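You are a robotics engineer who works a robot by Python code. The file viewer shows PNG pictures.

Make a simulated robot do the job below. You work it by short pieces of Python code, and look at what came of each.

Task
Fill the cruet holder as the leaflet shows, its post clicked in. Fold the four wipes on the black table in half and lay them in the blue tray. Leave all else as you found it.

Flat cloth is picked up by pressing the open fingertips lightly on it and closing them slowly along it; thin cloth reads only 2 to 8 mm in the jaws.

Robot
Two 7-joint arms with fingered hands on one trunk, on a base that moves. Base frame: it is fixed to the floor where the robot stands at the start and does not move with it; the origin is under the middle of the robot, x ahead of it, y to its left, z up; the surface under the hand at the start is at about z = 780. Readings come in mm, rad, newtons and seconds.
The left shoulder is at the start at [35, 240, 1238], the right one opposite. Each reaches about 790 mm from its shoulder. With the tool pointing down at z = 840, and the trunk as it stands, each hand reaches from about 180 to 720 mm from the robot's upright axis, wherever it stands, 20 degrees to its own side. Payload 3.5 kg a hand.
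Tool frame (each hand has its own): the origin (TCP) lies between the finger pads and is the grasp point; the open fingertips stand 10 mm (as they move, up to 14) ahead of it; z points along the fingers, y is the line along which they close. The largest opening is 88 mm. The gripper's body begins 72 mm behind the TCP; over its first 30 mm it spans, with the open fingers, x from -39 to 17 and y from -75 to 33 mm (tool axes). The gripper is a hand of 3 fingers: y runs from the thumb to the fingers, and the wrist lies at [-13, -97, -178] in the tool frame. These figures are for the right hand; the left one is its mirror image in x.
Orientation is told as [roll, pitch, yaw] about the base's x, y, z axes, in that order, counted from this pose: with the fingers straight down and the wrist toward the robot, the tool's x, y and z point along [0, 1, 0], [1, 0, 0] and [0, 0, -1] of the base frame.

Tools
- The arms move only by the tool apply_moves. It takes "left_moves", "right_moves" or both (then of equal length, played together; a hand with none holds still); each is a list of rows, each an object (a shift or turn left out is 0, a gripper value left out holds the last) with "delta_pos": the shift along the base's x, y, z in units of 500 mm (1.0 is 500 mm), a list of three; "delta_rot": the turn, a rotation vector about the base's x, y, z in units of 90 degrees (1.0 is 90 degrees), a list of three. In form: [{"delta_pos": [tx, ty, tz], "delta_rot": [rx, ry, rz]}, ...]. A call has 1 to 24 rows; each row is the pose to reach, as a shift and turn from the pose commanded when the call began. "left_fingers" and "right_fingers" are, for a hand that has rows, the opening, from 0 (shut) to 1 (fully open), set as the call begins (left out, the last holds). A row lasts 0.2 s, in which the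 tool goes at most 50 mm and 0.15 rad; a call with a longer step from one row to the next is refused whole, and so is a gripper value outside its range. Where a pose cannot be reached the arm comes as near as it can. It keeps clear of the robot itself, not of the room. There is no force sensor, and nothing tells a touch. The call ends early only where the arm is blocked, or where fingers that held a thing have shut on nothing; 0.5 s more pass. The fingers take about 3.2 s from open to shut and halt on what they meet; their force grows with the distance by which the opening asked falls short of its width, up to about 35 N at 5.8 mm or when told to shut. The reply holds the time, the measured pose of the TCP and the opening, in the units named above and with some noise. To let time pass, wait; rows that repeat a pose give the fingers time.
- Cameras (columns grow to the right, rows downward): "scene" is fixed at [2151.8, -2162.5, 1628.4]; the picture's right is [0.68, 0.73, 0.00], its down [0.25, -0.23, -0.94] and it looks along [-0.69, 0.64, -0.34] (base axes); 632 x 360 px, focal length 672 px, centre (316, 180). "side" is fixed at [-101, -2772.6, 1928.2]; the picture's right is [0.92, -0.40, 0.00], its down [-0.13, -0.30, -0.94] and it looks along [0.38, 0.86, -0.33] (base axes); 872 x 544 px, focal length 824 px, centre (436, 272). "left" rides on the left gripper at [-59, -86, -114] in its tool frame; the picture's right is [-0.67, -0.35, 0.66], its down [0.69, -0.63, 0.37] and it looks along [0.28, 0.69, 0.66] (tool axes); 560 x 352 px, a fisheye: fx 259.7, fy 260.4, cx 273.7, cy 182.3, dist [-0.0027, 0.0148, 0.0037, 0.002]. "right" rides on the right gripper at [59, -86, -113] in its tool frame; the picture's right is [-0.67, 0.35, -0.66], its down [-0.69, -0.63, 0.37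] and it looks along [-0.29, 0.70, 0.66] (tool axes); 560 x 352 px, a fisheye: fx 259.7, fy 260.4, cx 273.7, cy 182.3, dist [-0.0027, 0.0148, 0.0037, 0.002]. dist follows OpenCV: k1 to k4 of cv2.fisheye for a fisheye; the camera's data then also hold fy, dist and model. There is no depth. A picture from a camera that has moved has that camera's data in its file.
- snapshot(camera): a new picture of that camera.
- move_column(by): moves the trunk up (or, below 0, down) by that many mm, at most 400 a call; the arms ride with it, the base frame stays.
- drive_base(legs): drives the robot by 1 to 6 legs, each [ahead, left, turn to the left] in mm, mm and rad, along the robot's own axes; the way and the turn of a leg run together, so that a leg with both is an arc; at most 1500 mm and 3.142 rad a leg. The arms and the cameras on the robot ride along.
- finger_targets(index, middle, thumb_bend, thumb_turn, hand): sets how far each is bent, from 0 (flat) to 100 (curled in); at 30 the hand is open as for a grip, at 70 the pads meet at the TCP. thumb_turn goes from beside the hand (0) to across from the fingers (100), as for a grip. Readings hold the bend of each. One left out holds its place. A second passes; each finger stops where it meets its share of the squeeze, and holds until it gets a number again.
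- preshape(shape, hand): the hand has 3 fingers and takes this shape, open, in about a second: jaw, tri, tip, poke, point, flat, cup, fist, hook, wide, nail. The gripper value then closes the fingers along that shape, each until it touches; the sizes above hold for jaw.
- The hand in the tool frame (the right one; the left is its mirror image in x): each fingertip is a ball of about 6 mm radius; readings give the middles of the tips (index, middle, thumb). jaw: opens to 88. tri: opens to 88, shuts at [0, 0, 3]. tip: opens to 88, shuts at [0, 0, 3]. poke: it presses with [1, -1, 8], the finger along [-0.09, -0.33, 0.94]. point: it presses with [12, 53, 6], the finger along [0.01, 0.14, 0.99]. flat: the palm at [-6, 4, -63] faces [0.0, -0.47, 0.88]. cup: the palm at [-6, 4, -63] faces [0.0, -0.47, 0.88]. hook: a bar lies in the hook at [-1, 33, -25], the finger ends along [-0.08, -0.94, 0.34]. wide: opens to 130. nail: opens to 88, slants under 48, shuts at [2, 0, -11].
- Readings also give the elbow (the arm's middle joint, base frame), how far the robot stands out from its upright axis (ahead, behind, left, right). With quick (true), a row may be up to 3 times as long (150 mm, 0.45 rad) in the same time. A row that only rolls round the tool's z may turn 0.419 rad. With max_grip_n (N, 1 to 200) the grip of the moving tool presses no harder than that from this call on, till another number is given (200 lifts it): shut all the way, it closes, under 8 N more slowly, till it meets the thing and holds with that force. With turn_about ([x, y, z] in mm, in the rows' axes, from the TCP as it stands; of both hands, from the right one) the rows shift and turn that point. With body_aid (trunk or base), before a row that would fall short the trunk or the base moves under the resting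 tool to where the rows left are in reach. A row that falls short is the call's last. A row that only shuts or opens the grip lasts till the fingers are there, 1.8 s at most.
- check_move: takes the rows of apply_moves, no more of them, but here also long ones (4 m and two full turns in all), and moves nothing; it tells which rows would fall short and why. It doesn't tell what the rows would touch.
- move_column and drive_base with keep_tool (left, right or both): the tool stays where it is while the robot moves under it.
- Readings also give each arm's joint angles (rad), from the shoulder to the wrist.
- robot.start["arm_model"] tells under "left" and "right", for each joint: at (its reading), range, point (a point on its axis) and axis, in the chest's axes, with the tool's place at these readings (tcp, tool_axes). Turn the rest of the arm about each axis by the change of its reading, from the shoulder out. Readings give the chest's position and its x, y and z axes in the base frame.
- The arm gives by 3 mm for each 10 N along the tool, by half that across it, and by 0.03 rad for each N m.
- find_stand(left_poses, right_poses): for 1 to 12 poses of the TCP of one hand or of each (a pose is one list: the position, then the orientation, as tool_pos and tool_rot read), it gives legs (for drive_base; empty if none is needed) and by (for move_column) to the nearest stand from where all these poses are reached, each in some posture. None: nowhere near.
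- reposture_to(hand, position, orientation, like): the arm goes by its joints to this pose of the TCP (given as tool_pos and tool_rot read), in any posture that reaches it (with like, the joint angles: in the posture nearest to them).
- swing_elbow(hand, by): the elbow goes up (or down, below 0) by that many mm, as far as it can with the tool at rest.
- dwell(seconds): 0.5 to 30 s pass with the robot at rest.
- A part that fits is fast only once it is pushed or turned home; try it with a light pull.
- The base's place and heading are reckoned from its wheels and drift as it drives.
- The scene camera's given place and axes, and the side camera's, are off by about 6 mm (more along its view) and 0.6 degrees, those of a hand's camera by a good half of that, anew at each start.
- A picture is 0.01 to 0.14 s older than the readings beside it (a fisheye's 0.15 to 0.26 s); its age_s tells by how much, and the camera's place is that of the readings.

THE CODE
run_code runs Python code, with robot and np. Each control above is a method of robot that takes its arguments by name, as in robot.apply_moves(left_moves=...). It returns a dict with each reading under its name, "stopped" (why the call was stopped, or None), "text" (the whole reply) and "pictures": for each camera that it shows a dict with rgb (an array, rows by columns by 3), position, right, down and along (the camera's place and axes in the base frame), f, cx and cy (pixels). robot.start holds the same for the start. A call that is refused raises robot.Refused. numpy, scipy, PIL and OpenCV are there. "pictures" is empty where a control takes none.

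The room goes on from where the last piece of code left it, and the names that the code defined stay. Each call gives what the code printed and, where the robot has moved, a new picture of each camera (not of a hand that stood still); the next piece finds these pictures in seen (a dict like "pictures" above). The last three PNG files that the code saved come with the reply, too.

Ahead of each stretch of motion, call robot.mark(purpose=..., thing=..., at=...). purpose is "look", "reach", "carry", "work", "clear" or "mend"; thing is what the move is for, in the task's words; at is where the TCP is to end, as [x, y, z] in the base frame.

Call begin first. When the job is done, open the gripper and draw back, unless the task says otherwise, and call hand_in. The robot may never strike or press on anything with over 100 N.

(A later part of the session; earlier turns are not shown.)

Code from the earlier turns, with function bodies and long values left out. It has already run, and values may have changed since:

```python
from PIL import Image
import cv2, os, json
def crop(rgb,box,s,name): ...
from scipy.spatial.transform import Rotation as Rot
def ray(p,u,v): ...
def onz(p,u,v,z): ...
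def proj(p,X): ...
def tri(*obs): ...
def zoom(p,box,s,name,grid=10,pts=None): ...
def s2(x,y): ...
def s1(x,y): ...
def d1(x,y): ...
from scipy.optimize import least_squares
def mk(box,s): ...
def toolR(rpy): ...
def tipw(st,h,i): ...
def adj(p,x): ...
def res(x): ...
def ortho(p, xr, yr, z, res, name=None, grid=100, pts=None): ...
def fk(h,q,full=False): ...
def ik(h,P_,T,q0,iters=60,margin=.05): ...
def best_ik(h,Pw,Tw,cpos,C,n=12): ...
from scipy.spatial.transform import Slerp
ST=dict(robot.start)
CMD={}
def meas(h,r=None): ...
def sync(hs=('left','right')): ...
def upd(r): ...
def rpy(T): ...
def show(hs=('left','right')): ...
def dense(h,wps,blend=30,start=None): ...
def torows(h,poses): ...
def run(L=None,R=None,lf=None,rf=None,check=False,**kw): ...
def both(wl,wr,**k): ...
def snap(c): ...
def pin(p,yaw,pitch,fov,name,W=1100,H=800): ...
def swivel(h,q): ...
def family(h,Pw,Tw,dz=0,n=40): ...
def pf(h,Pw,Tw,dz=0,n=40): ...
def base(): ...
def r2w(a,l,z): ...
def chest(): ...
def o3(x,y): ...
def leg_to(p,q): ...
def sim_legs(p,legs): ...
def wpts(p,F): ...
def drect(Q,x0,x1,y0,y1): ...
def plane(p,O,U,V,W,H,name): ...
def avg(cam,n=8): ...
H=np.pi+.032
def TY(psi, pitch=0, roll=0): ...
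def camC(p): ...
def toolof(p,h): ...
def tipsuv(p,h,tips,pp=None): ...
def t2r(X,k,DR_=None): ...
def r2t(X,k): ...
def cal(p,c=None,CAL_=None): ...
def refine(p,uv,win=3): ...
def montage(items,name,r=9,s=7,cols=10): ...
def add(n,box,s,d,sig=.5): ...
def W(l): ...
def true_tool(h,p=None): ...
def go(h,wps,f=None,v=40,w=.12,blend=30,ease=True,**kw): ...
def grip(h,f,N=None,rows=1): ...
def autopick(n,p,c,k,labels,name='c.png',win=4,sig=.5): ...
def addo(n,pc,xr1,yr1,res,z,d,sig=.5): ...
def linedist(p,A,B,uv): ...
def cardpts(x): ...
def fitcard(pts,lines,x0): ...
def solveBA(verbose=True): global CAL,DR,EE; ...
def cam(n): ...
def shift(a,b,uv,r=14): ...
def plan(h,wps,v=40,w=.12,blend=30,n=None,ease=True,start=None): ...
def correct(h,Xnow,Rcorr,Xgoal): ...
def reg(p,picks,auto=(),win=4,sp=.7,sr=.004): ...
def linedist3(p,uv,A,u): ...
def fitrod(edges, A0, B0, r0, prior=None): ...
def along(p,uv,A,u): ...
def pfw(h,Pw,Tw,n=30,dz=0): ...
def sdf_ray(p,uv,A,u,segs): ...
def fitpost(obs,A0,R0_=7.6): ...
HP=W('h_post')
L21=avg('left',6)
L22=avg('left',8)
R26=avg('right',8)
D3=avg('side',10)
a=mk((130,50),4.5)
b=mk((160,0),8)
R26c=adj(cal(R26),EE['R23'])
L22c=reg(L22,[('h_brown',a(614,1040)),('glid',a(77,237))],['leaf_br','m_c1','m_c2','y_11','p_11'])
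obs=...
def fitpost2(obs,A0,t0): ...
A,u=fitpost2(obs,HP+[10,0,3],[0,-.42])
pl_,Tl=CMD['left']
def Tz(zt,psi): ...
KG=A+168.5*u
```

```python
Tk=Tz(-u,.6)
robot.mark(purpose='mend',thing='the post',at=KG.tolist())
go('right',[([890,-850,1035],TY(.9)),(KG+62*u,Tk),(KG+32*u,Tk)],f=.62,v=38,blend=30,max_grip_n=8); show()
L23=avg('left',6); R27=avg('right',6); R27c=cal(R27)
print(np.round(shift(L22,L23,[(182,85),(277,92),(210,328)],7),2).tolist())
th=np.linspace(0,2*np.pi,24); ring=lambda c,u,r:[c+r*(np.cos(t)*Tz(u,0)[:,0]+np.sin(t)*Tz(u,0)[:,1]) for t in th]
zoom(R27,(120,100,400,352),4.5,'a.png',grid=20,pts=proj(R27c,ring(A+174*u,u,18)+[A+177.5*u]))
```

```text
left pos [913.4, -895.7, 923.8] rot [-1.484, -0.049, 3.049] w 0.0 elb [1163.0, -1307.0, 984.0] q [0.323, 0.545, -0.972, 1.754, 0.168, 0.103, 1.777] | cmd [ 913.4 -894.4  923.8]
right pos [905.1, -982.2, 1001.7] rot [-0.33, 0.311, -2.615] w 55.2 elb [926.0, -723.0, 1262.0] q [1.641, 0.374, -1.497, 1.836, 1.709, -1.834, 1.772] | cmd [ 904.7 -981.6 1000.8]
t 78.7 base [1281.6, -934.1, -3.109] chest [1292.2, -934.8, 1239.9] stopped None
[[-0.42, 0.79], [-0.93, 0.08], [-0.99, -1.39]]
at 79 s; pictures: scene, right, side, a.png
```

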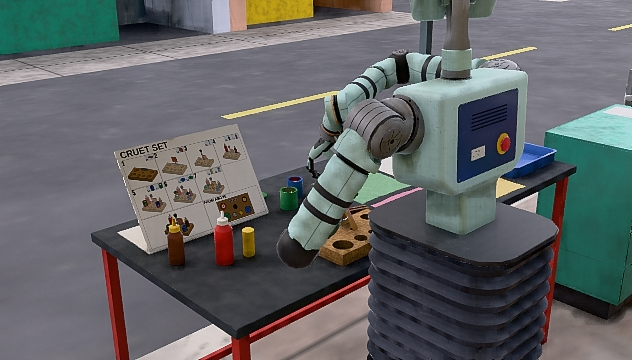

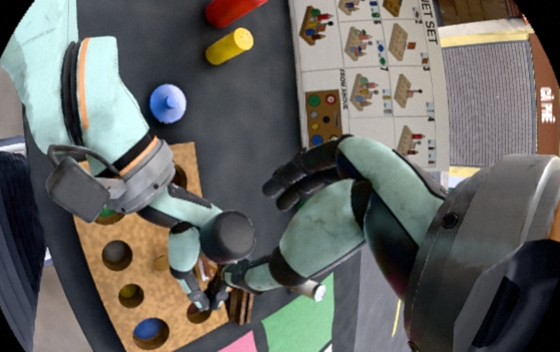

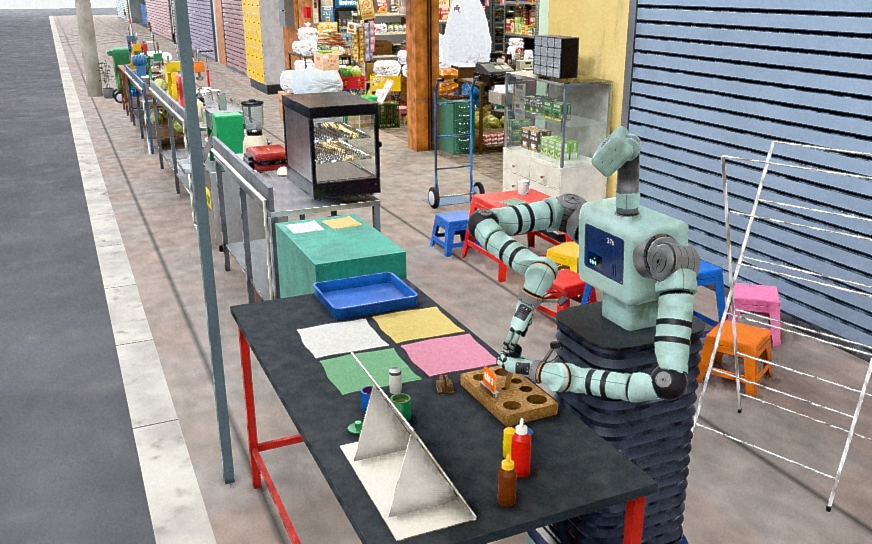

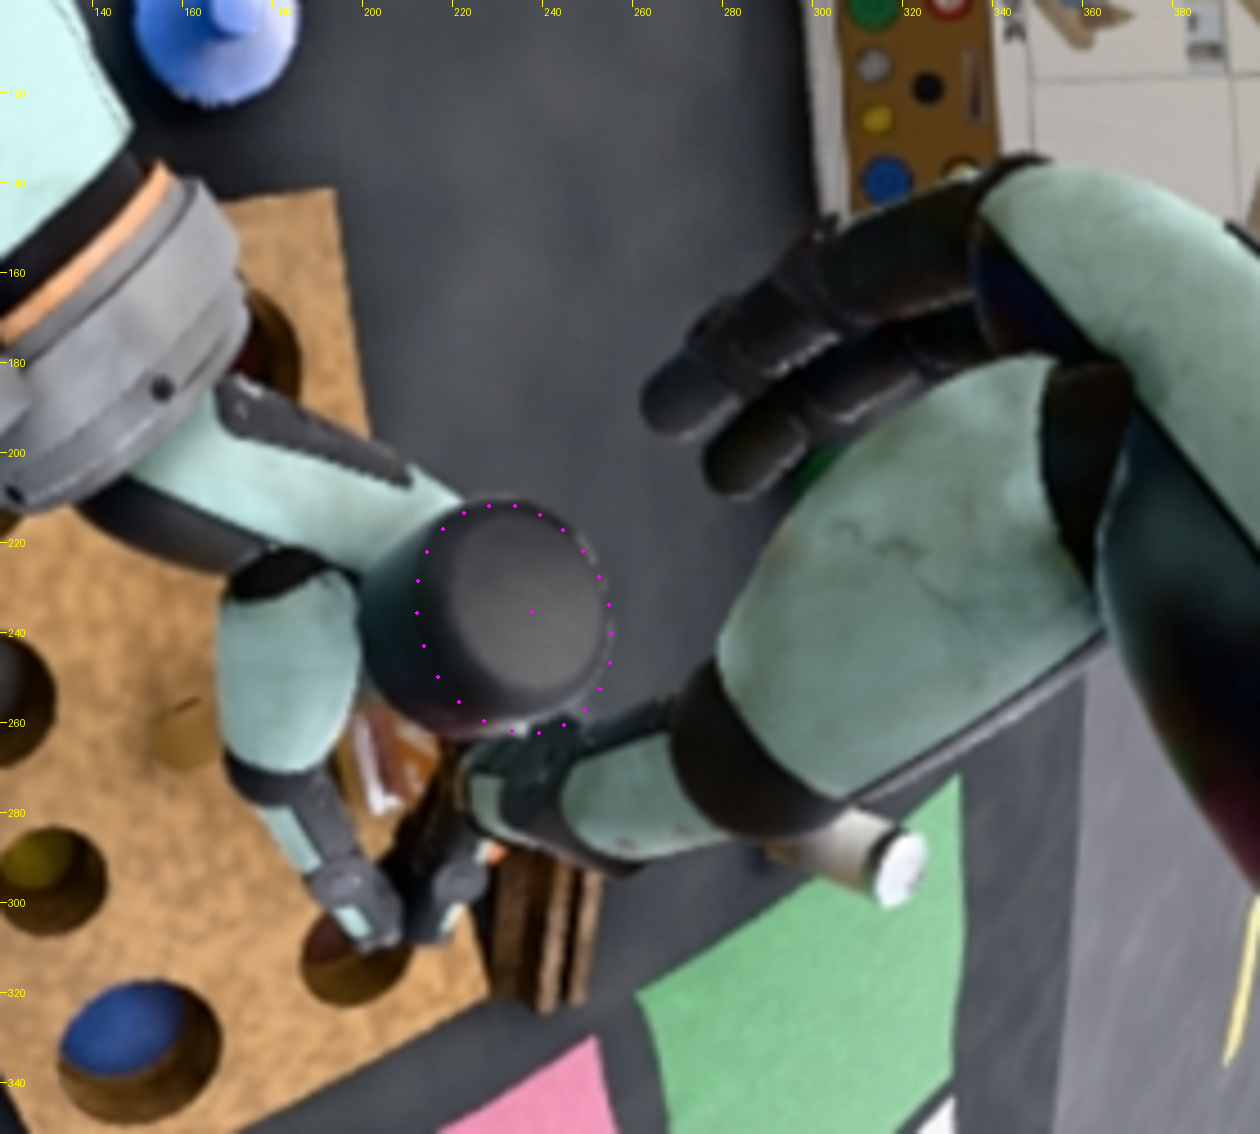

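```python
KG2=KG+[0,-1.5,0]+Tk@np.array([1.5,0,0])-1*u
go('right',[(KG2,Tk)],v=14); show(['right'])
grip('right',0,N=8,rows=1); show(['right']); print(ST['right_fingertips'],ST['right_bend'])
L24=avg('left',6); R28=avg('right',6)
zoom(L24,(130,0,380,352),3.5,'a.png',grid=20)
zoom(R28,(120,100,400,352),4.5,'b.png',grid=20)
```

```text
right pos [909.0, -970.6, 971.3] rot [-0.33, 0.311, -2.615] w 55.2 elb [926.0, -714.0, 1239.0] q [1.564, 0.379, -1.531, 1.859, 1.62, -1.822, 1.784] | cmd [ 908.5 -970.2  970.6]
t 80.0 base [1281.6, -934.1, -3.109] chest [1292.2, -934.7, 1240.0] stopped None
right pos [908.8, -970.6, 971.3] rot [-0.33, 0.311, -2.615] w 30.6 elb [926.0, -714.0, 1239.0] q [1.564, 0.38, -1.531, 1.861, 1.618, -1.822, 1.784] | cmd [ 908.5 -970.2  970.6]
t 81.8 base [1281.6, -934.1, -3.109] chest [1292.2, -934.6, 1240.0] stopped None
[[4.7, 20.0, 2.5], [-8.7, 19.7, 3.0], [0.6, -22.2, 1.9]] [57.0, 58.0, 55.0, 100.0]
at 82 s; pictures: scene, right, side, a.png, b.png
```

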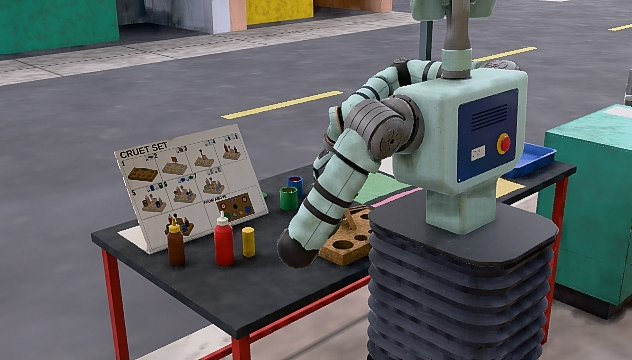

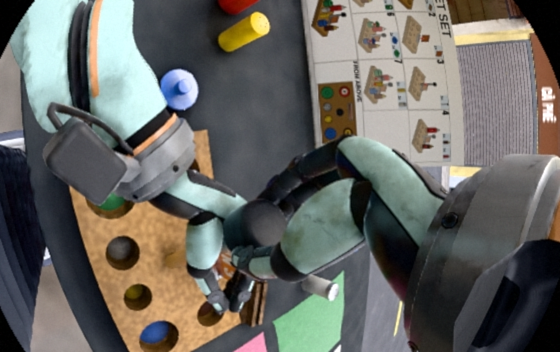

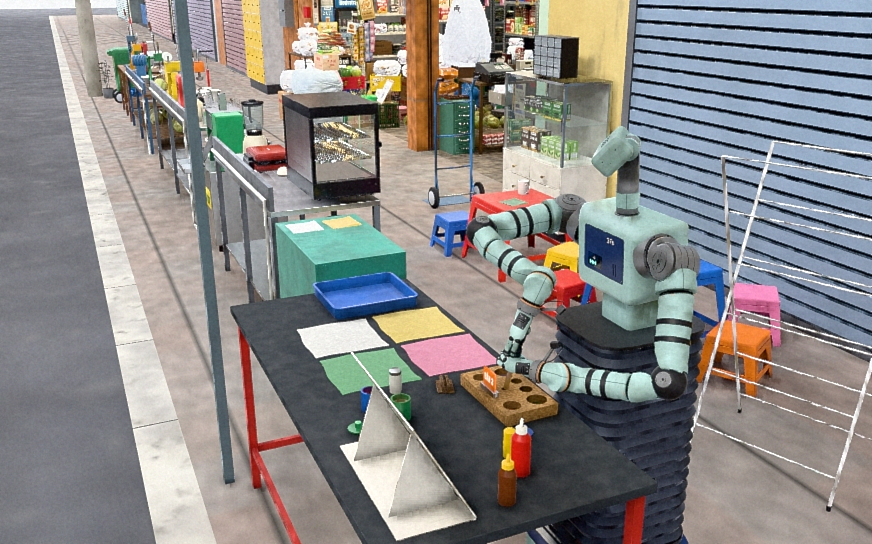

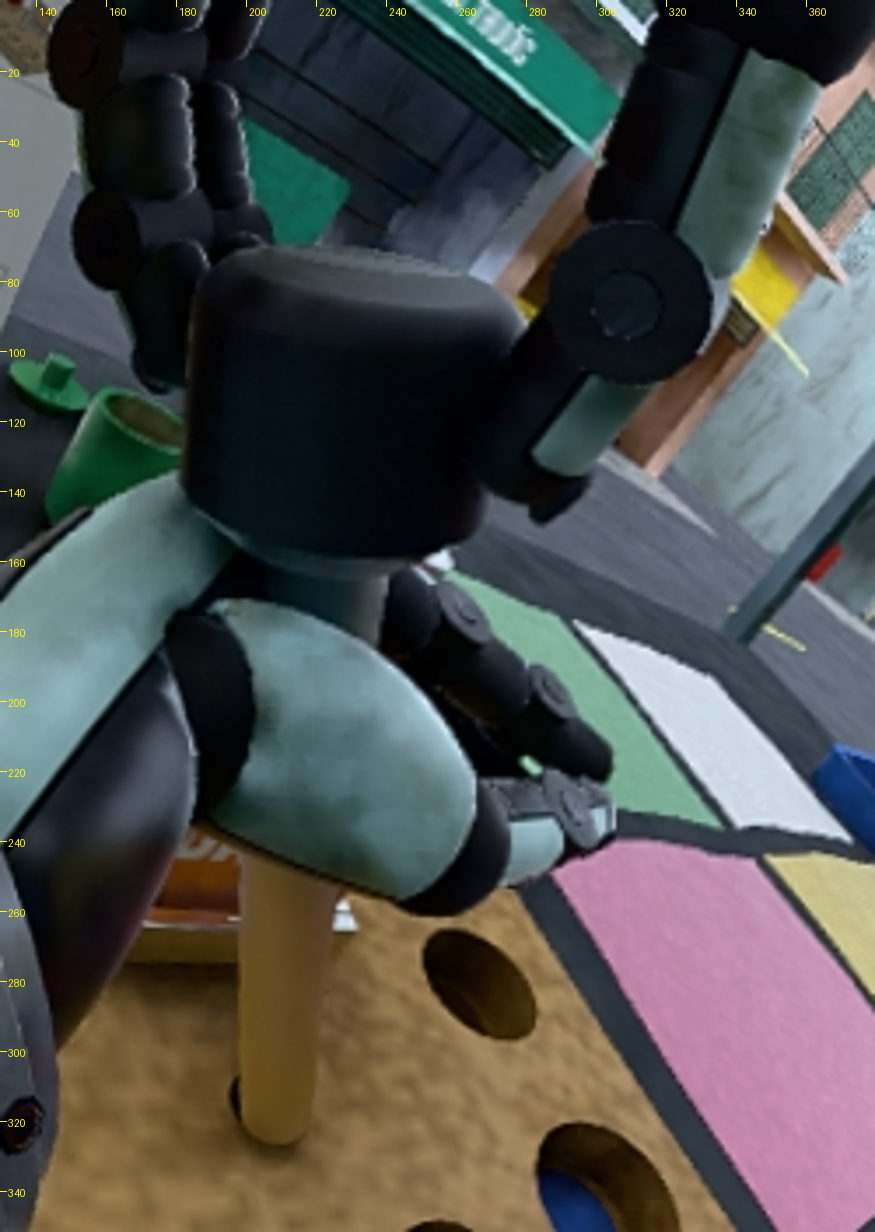

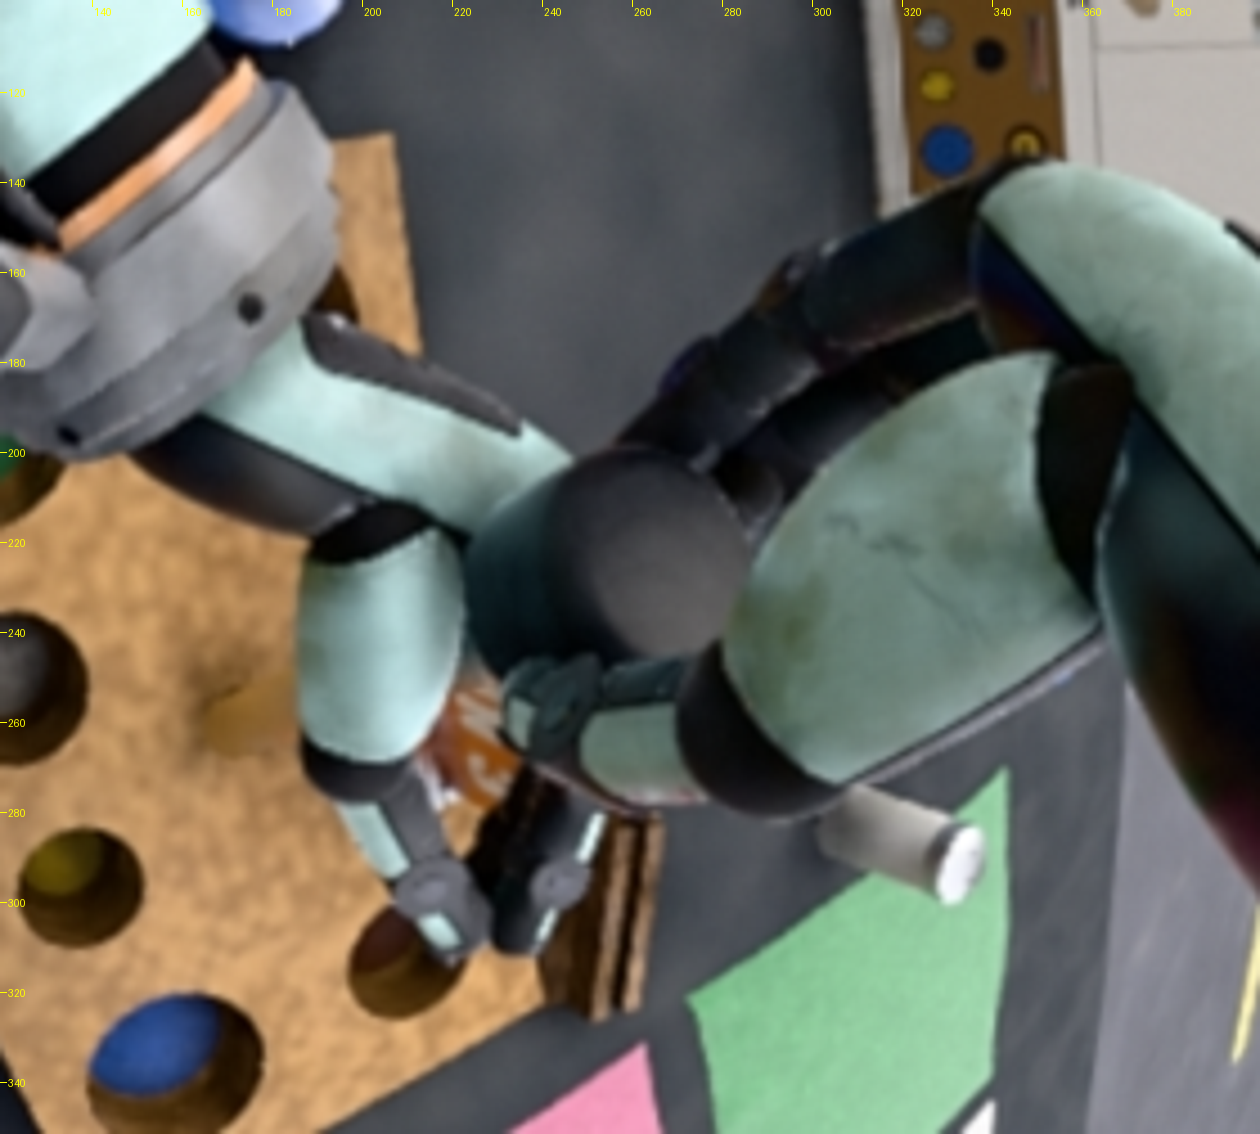

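```python
grip('left',.5); show(['left'])
pR,TR=CMD['right']; A0=A+[0,-.7,0]; off=TR.T@(A0-pR); print(off)
Tv=Tz([0,0,-1],.65); sl=Slerp([0,1],Rot.from_matrix([TR,Tv]))
PR=[]
for t in(.05,.15,.28,.42,.56,.7,.82,.92,.98,1,1):
    T=sl(t).as_matrix(); k=np.clip((t-.4)/.6,0,1); Ak=A0+(HP+[0,0,9]-A0)*k; PR.append((Ak-T@off,T))
pL,TL=CMD['left']
PL=plan('left',[(pL+[2,-25,-2],TL),(pL+[8,-52,0],TL),(pL+[12,-62,22],TL)],n=len(PR),blend=12)
run(L=PL,R=PR,check=True)
r=run(L=PL,R=PR); show(); print(ST['right_fingertips'])
L25=avg('left',8); R29=avg('right',8)
zoom(L25,(200,90,400,352),5,'a.png',grid=20)
zoom(R29,(90,150,330,330),5.5,'b.png',grid=20)
```

```text
left pos [913.7, -894.8, 923.4] rot [-1.484, -0.049, 3.049] w 42.1 elb [1163.0, -1306.0, 983.0] q [0.323, 0.541, -0.974, 1.752, 0.168, 0.103, 1.775] | cmd [ 913.4 -894.4  923.8]
t 83.6 base [1281.6, -934.1, -3.109] chest [1292.2, -934.6, 1240.0] stopped None
[ -2.1  -0.4 167.8]
every row is in reach
left fingertips at the last pose, as now bent (base frame): [[899.0, -950.0, 951.0], [897.0, -952.0, 938.0], [955.0, -957.0, 944.0]]
right fingertips at the last pose, as now bent (base frame): [[905.0, -916.0, 991.0], [897.0, -904.0, 991.0], [936.0, -886.0, 992.0]]
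left pos [925.5, -955.7, 944.8] rot [-1.484, -0.049, 3.049] w 42.1 elb [1179.0, -1361.0, 1014.0] q [0.281, 0.752, -0.941, 1.906, 0.211, 0.152, 1.799] | cmd [ 925.4 -956.4  945.8]
right pos [917.2, -898.9, 993.8] rot [-0.002, 0.0, -2.459] w 29.0 elb [973.0, -543.0, 1208.0] q [1.253, 0.902, -1.36, 2.332, 1.11, -1.396, 1.58] | cmd [ 916.5 -898.3  993. ]
t 86.6 base [1281.6, -934.1, -3.109] chest [1292.5, -934.0, 1240.0] stopped None
[[4.7, 20.0, 2.5], [-8.7, 19.7, 3.0], [0.2, -21.7, 2.7]]
at 87 s; pictures: scene, right, left, side, a.png, b.png
```

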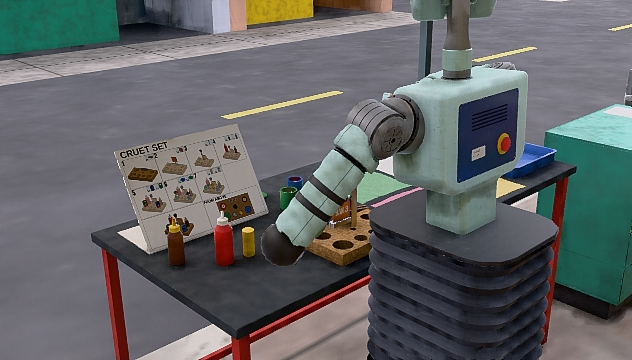

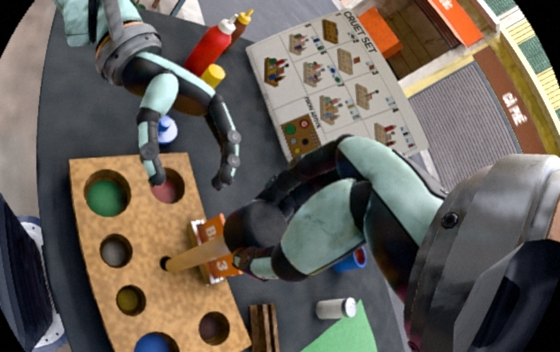

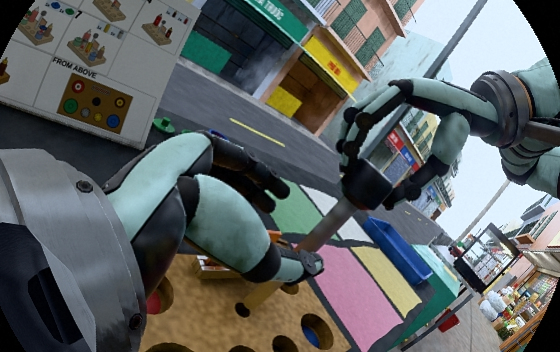

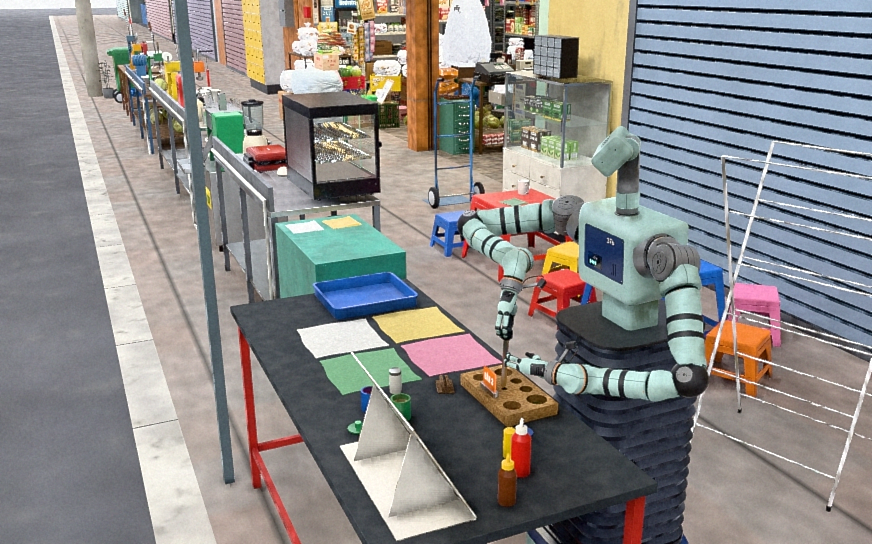

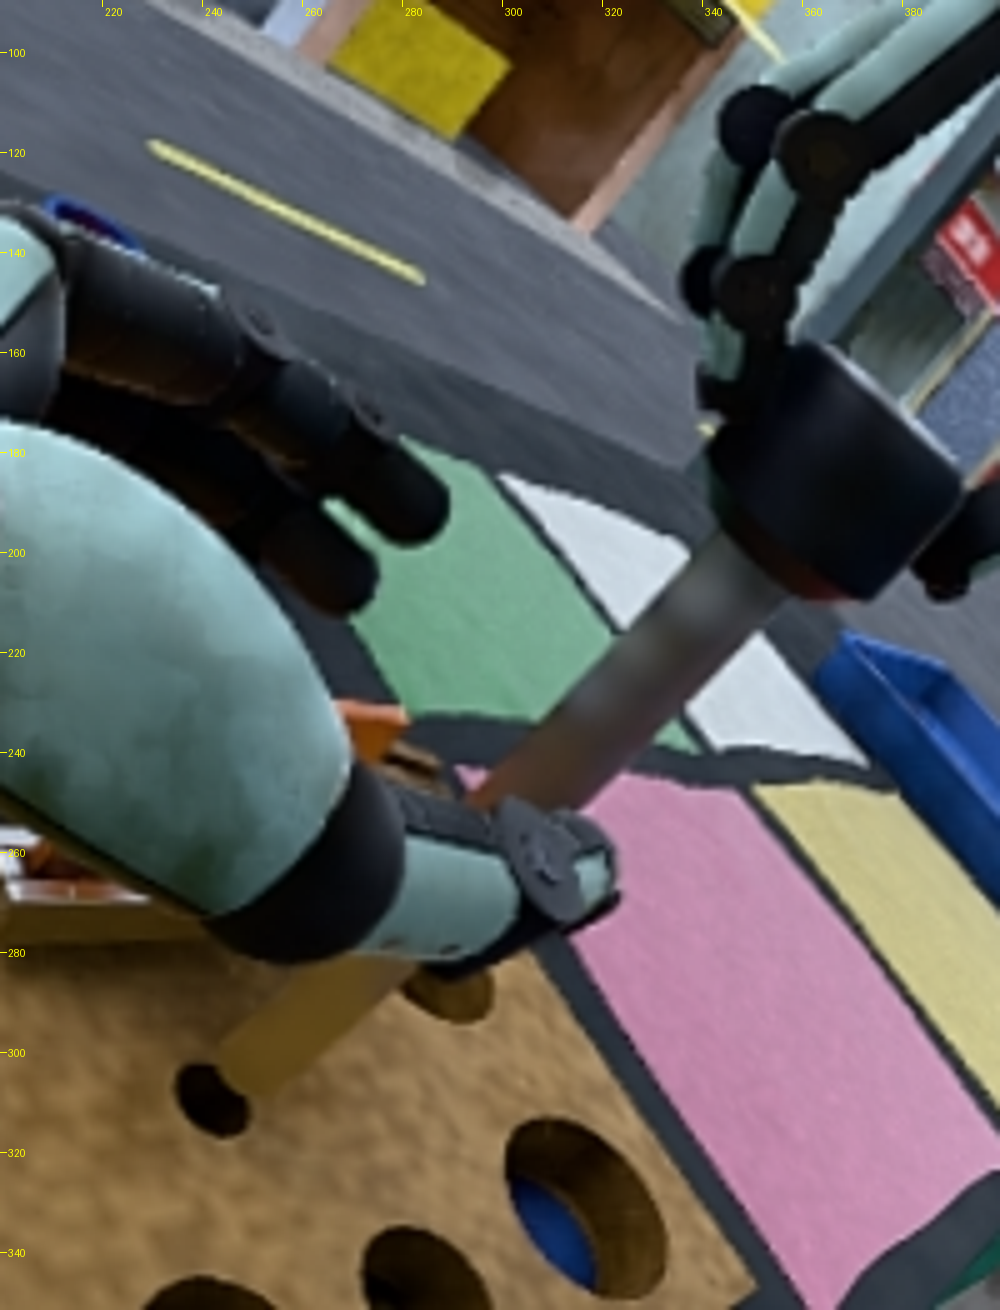

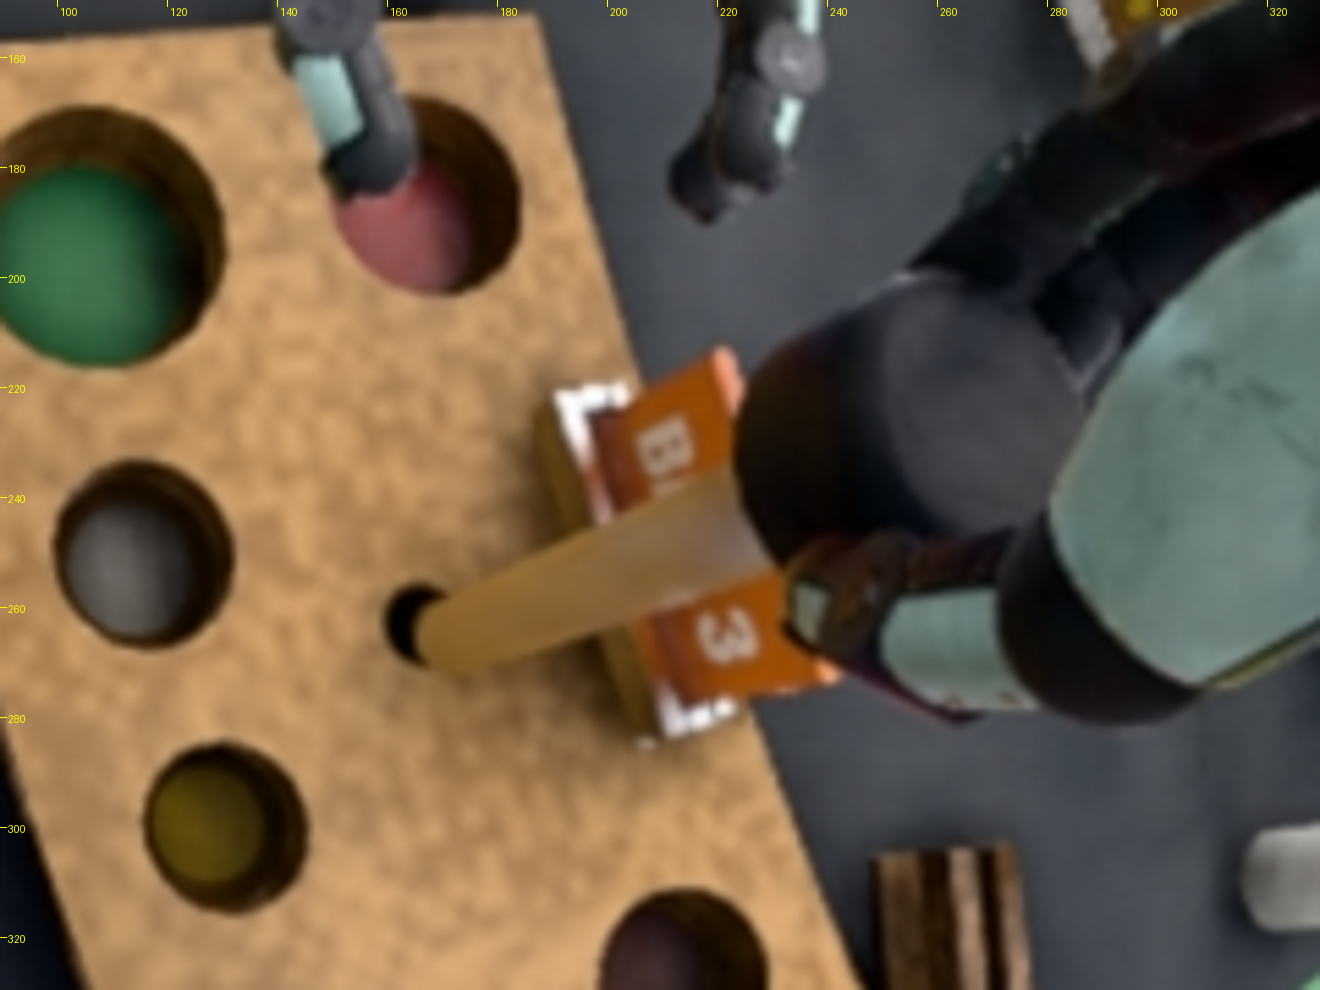

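```python
a=mk((200,90),5);b=mk((90,150),5.5)
R29c=reg(R29,[('h_post',b(423,624)),('h_salt',b(143,554)),('h_yel',b(226,827)),('holder_nearx_-y',b(539,13))],['holder_farx_-y'])
L25c=reg(L25,[('h_post',a(212,1101)),('h_blue',a(586,1208))],['leaf_br','m_c1','m_c2','y_11','p_11','w_01'])
obs=[(L25c,a(*q),'r') for q in((715,535),(610,640),(490,778),(320,962),(232,1035),(770,622),(690,705),(600,797),(390,990),(300,1075))]+[(L25c,a(*q),'k') for q in((715,435),(785,352),(880,590),(955,505))]+[(L25c,a(*q),'t') for q in((218,1065),(245,1095))]
obs+=[(R29c,b(*q),'r') for q in((700,478),(560,540),(450,593),(760,580),(600,632),(490,667))]+[(R29c,b(*q),'k') for q in((790,335),(880,287))]+[(R29c,b(*q),'t') for q in((414,635),(425,665))]
A,u=fitpost2(obs,HP+[0,0,9],[0,0])
```

```text
reg 5 [-0.3  0.2  0. ] [ 2.3  1.2 -0.2] res px [0.2 0.3 0.3 0.9 0.5]
reg 7 [-0.4  0.2  0.2] [-0.7 -0.3  1.2] res px [0.2 0.5 0.3 0.4 0.2 0.1 0.5]
res [-0.3  1.  -0.1 -1.6  0.2  0.4  0.2  0.2 -0.9 -0.4 -0.2 -0.2 -0.4 -0.5  0.2 -0.3 -0.1  0.6  0.5  0.5  0.4  0.4  0.4  0.  -0.2  0.1  0.5 -0.5] 
tip [ 914.3 -892.2  826. ] u [0.014, -0.026, 1.0] r [ 7.7 17.8] tip-hole [-1.2  4.2  9.9]
at 87 s; pictures: none, as the robot has not moved
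```

```python
Rc_=Rot.align_vectors([[0,0,1.]],[u])[0].as_matrix()
tg=correct('right',A,Rc_,HP+[0,0,3])
go('right',[tg],v=4,w=.015); show(['right']); print(ST['right_fingertips'])
L26=avg('left',8); R30=avg('right',8)
print(np.round(shift(R29,R30,[(226,225),(250,200),(215,238)],6),2).tolist())
zoom(L26,(215,265,285,330),12,'a.png',grid=10)
zoom(R30,(140,225,230,300),12,'b.png',grid=10)
```

```text
right pos [916.3, -899.1, 987.0] rot [0.023, -0.011, -2.459] w 29.9 elb [977.0, -539.0, 1200.0] q [1.22, 0.909, -1.356, 2.321, 1.073, -1.353, 1.559] | cmd [ 915.4 -898.1  986.2]
t 87.4 base [1281.6, -934.1, -3.109] chest [1292.5, -933.8, 1240.0] stopped None
[[4.7, 20.0, 2.5], [-8.7, 19.7, 3.0], [0.6, -22.5, 1.8]]
[[1.59, -4.58], [1.75, -0.95], [3.26, 0.17]]
at 87 s; pictures: scene, right, side, a.png, b.png
```

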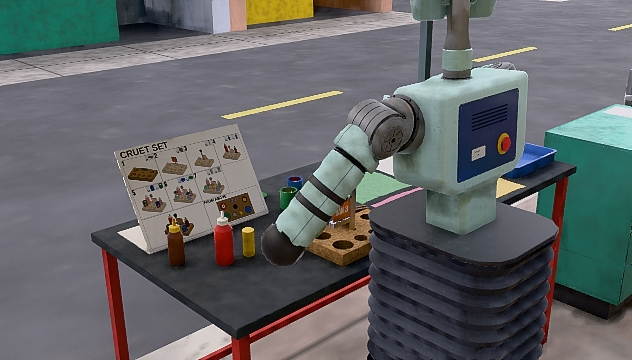

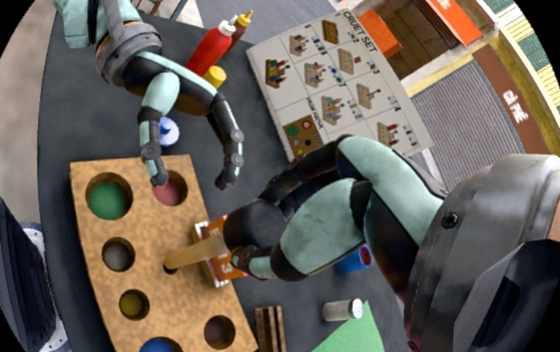

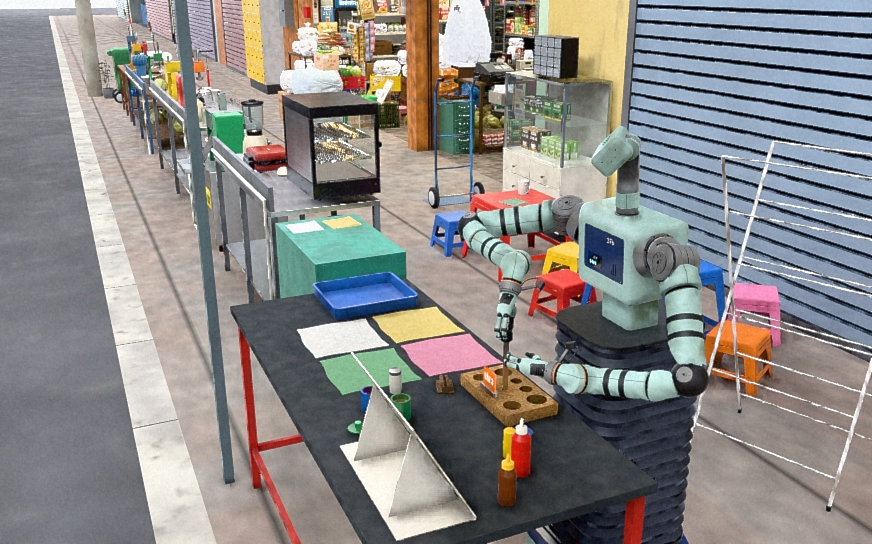

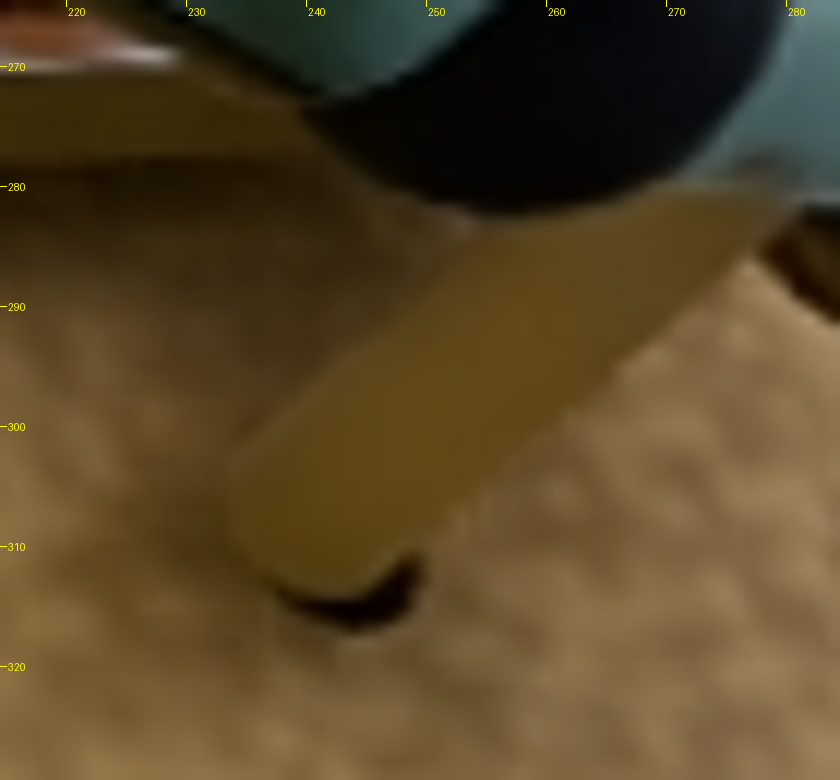

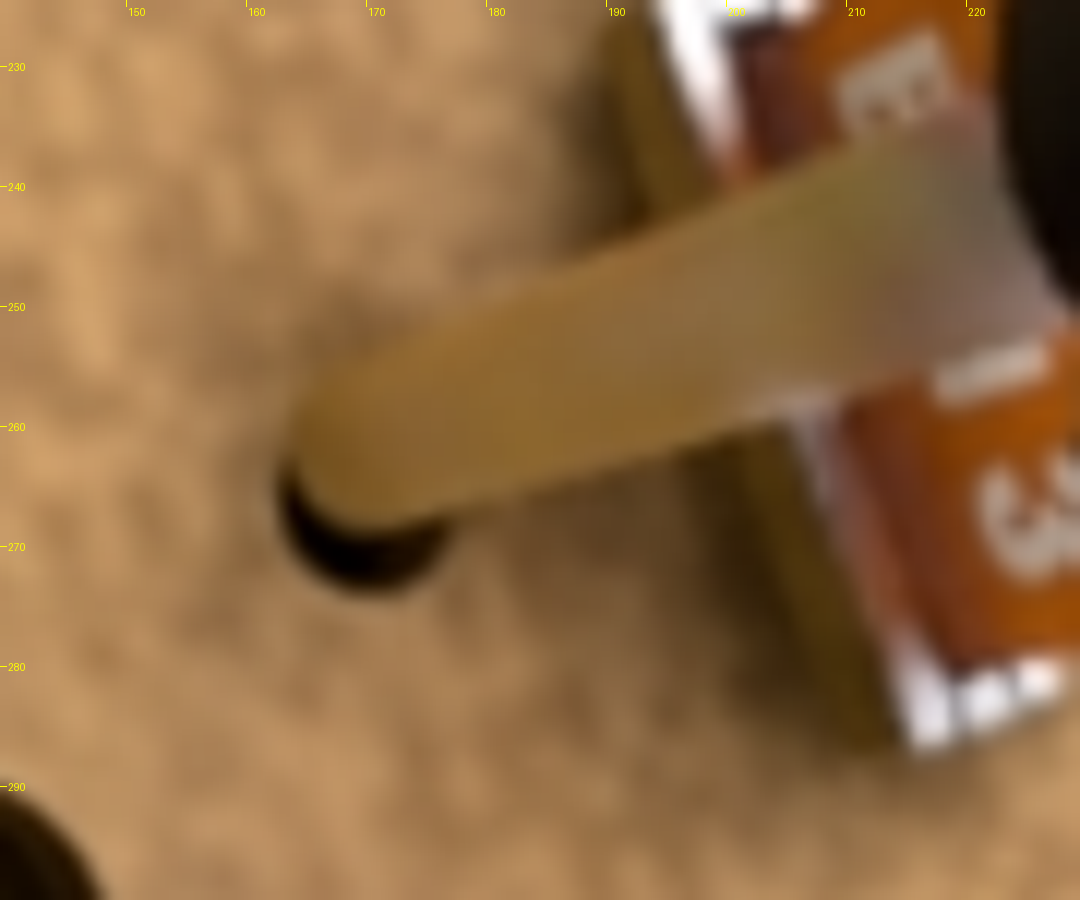

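```python
grip('right',0,N=5,rows=2); print(ST['right_fingertips'],ST['right_width'])
Ra=avg('right',6); La=avg('left',6)
upd(robot.dwell(seconds=.6)); print(ST['right_fingertips'],ST['right_width'])
L27=avg('left',8); R31=avg('right',8)
def pair(ps,box,s,name):
    ims=[]
    for p in ps: zoom(p,box,s,'_t.png'); ims.append(np.array(Image.open('_t.png')))
    os.remove('_t.png'); Image.fromarray(np.hstack(ims)).save(name)
pair([La,L27],(220,275,275,325),12,'a.png'); pair([Ra,R31],(150,235,215,290),12,'b.png')
```

```text
[[4.7, 20.0, 2.5], [-10.0, 19.0, 3.3], [0.3, -23.1, 2.5]] 29.9
[[4.7, 20.0, 2.5], [-10.0, 19.0, 3.3], [0.3, -23.1, 2.5]] 29.9
at 89 s; pictures: scene, side, a.png, b.png
```

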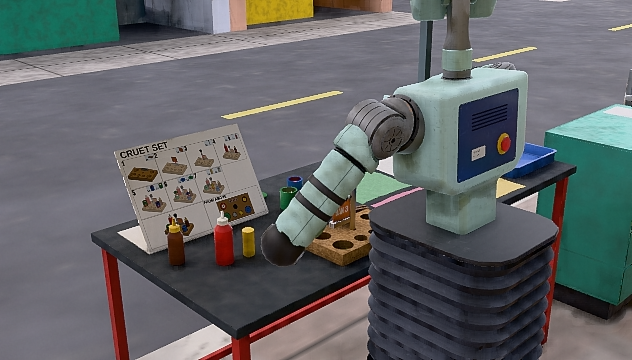

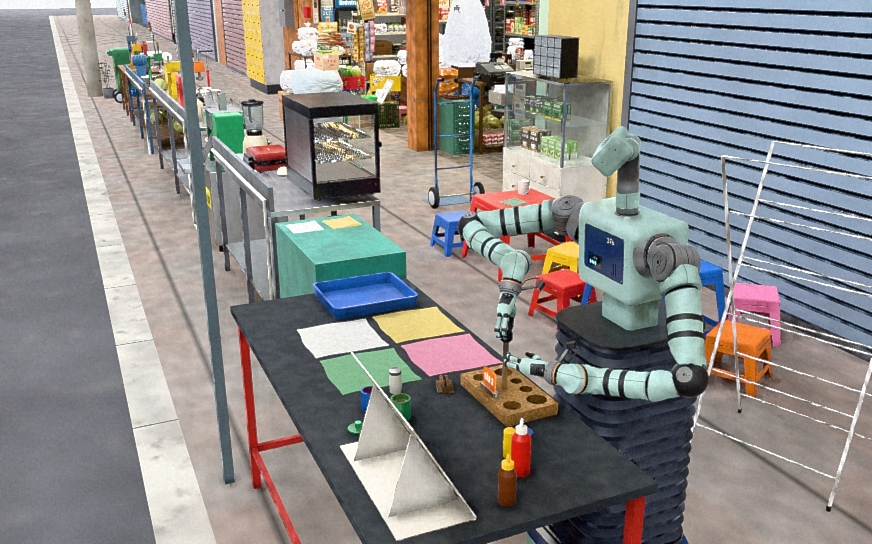

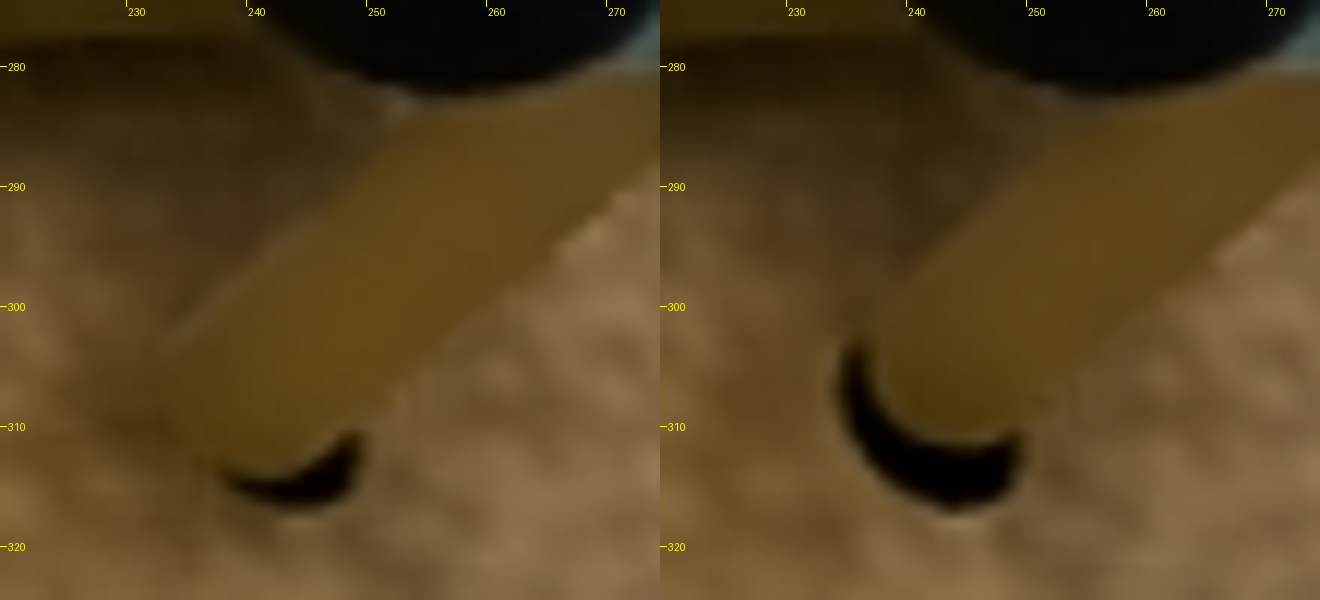

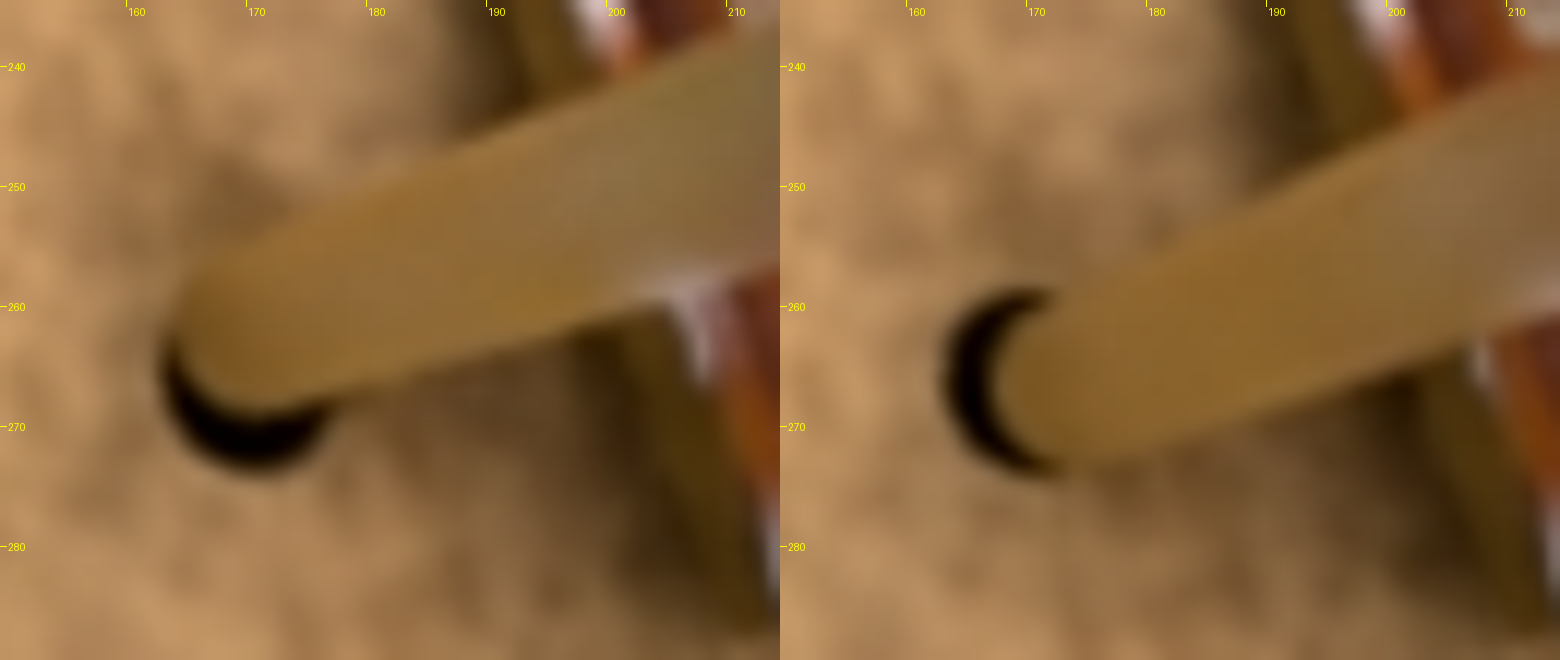

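```python
a=mk((220-55,275),12);b=mk((150-65,235),12)
R31c=reg(R31,[('h_post',b(1030,382))],['holder_nearx_-y','holder_farx_-y']); L27c=reg(L27,[('h_post',a(928,419))],['leaf_br','m_c1','m_c2','y_11','p_11','w_01'])
obs=[(L27c,a(*q),'r') for q in((930,255),(1060,140),(1060,395),(1220,255))]+[(L27c,a(*q),'t') for q in((872,360),(895,415),(950,446))]
obs+=[(R31c,b(*q),'r') for q in((1100,277),(1300,178),(1500,85),(1140,455),(1300,400),(1500,325))]+[(R31c,b(*q),'t') for q in((990,385),(1010,440),(1020,325))]
A,u=fitpost2(obs,HP+[0,0,4],[0,0])
```

```text
reg 3 [-0.   0.2 -0. ] [ 1.9 -0.5 -1.6] res px [0.  0.3 0.1]
reg 7 [-0.2  0.1  0.1] [-1.1 -0.1  0.3] res px [0.3 0.2 0.4 0.2 0.3 0.2 0.7]
res [ 0.5 -0.1 -0.   0.1 -0.2  0.1 -0.1  0.3  0.3 -0.2  0.3  0.2 -0.2  0.1  0.2 -0.2  0.7  0. ] 
tip [ 912.6 -894.8  818.4] u [0.012, -0.013, 1.0] r [ 7.8 18.3] tip-hole [-2.8  1.6  2.2]
at 89 s; pictures: none, as the robot has not moved
```

```python
p,T=CMD['right']; d=np.array([2.5,-1.5,0])
run(R=[(p+d*.6,T),(p+d,T),(p+d-[0,0,1.5],T),(p+d-[0,0,4],T),(p+d-[0,0,6.5],T),(p+d-[0,0,7],T)]); show(['right']); print(ST['right_fingertips'])
L28=avg('left',6); R32=avg('right',6)
pair([L27,L28],(220,275,275,325),12,'a.png'); pair([R31,R32],(150,180,300,290),5,'b.png')
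```

```text
right pos [918.9, -900.7, 980.0] rot [0.023, -0.009, -2.459] w 29.9 elb [977.0, -540.0, 1194.0] q [1.203, 0.897, -1.365, 2.32, 1.049, -1.358, 1.567] | cmd [ 917.9 -899.6  979.2]
t 90.4 base [1281.6, -934.1, -3.109] chest [1292.5, -933.9, 1240.0] stopped None
[[4.7, 20.0, 2.5], [-10.0, 19.0, 3.3], [0.3, -23.1, 2.5]]
at 90 s; pictures: scene, right, side, a.png, b.png
```

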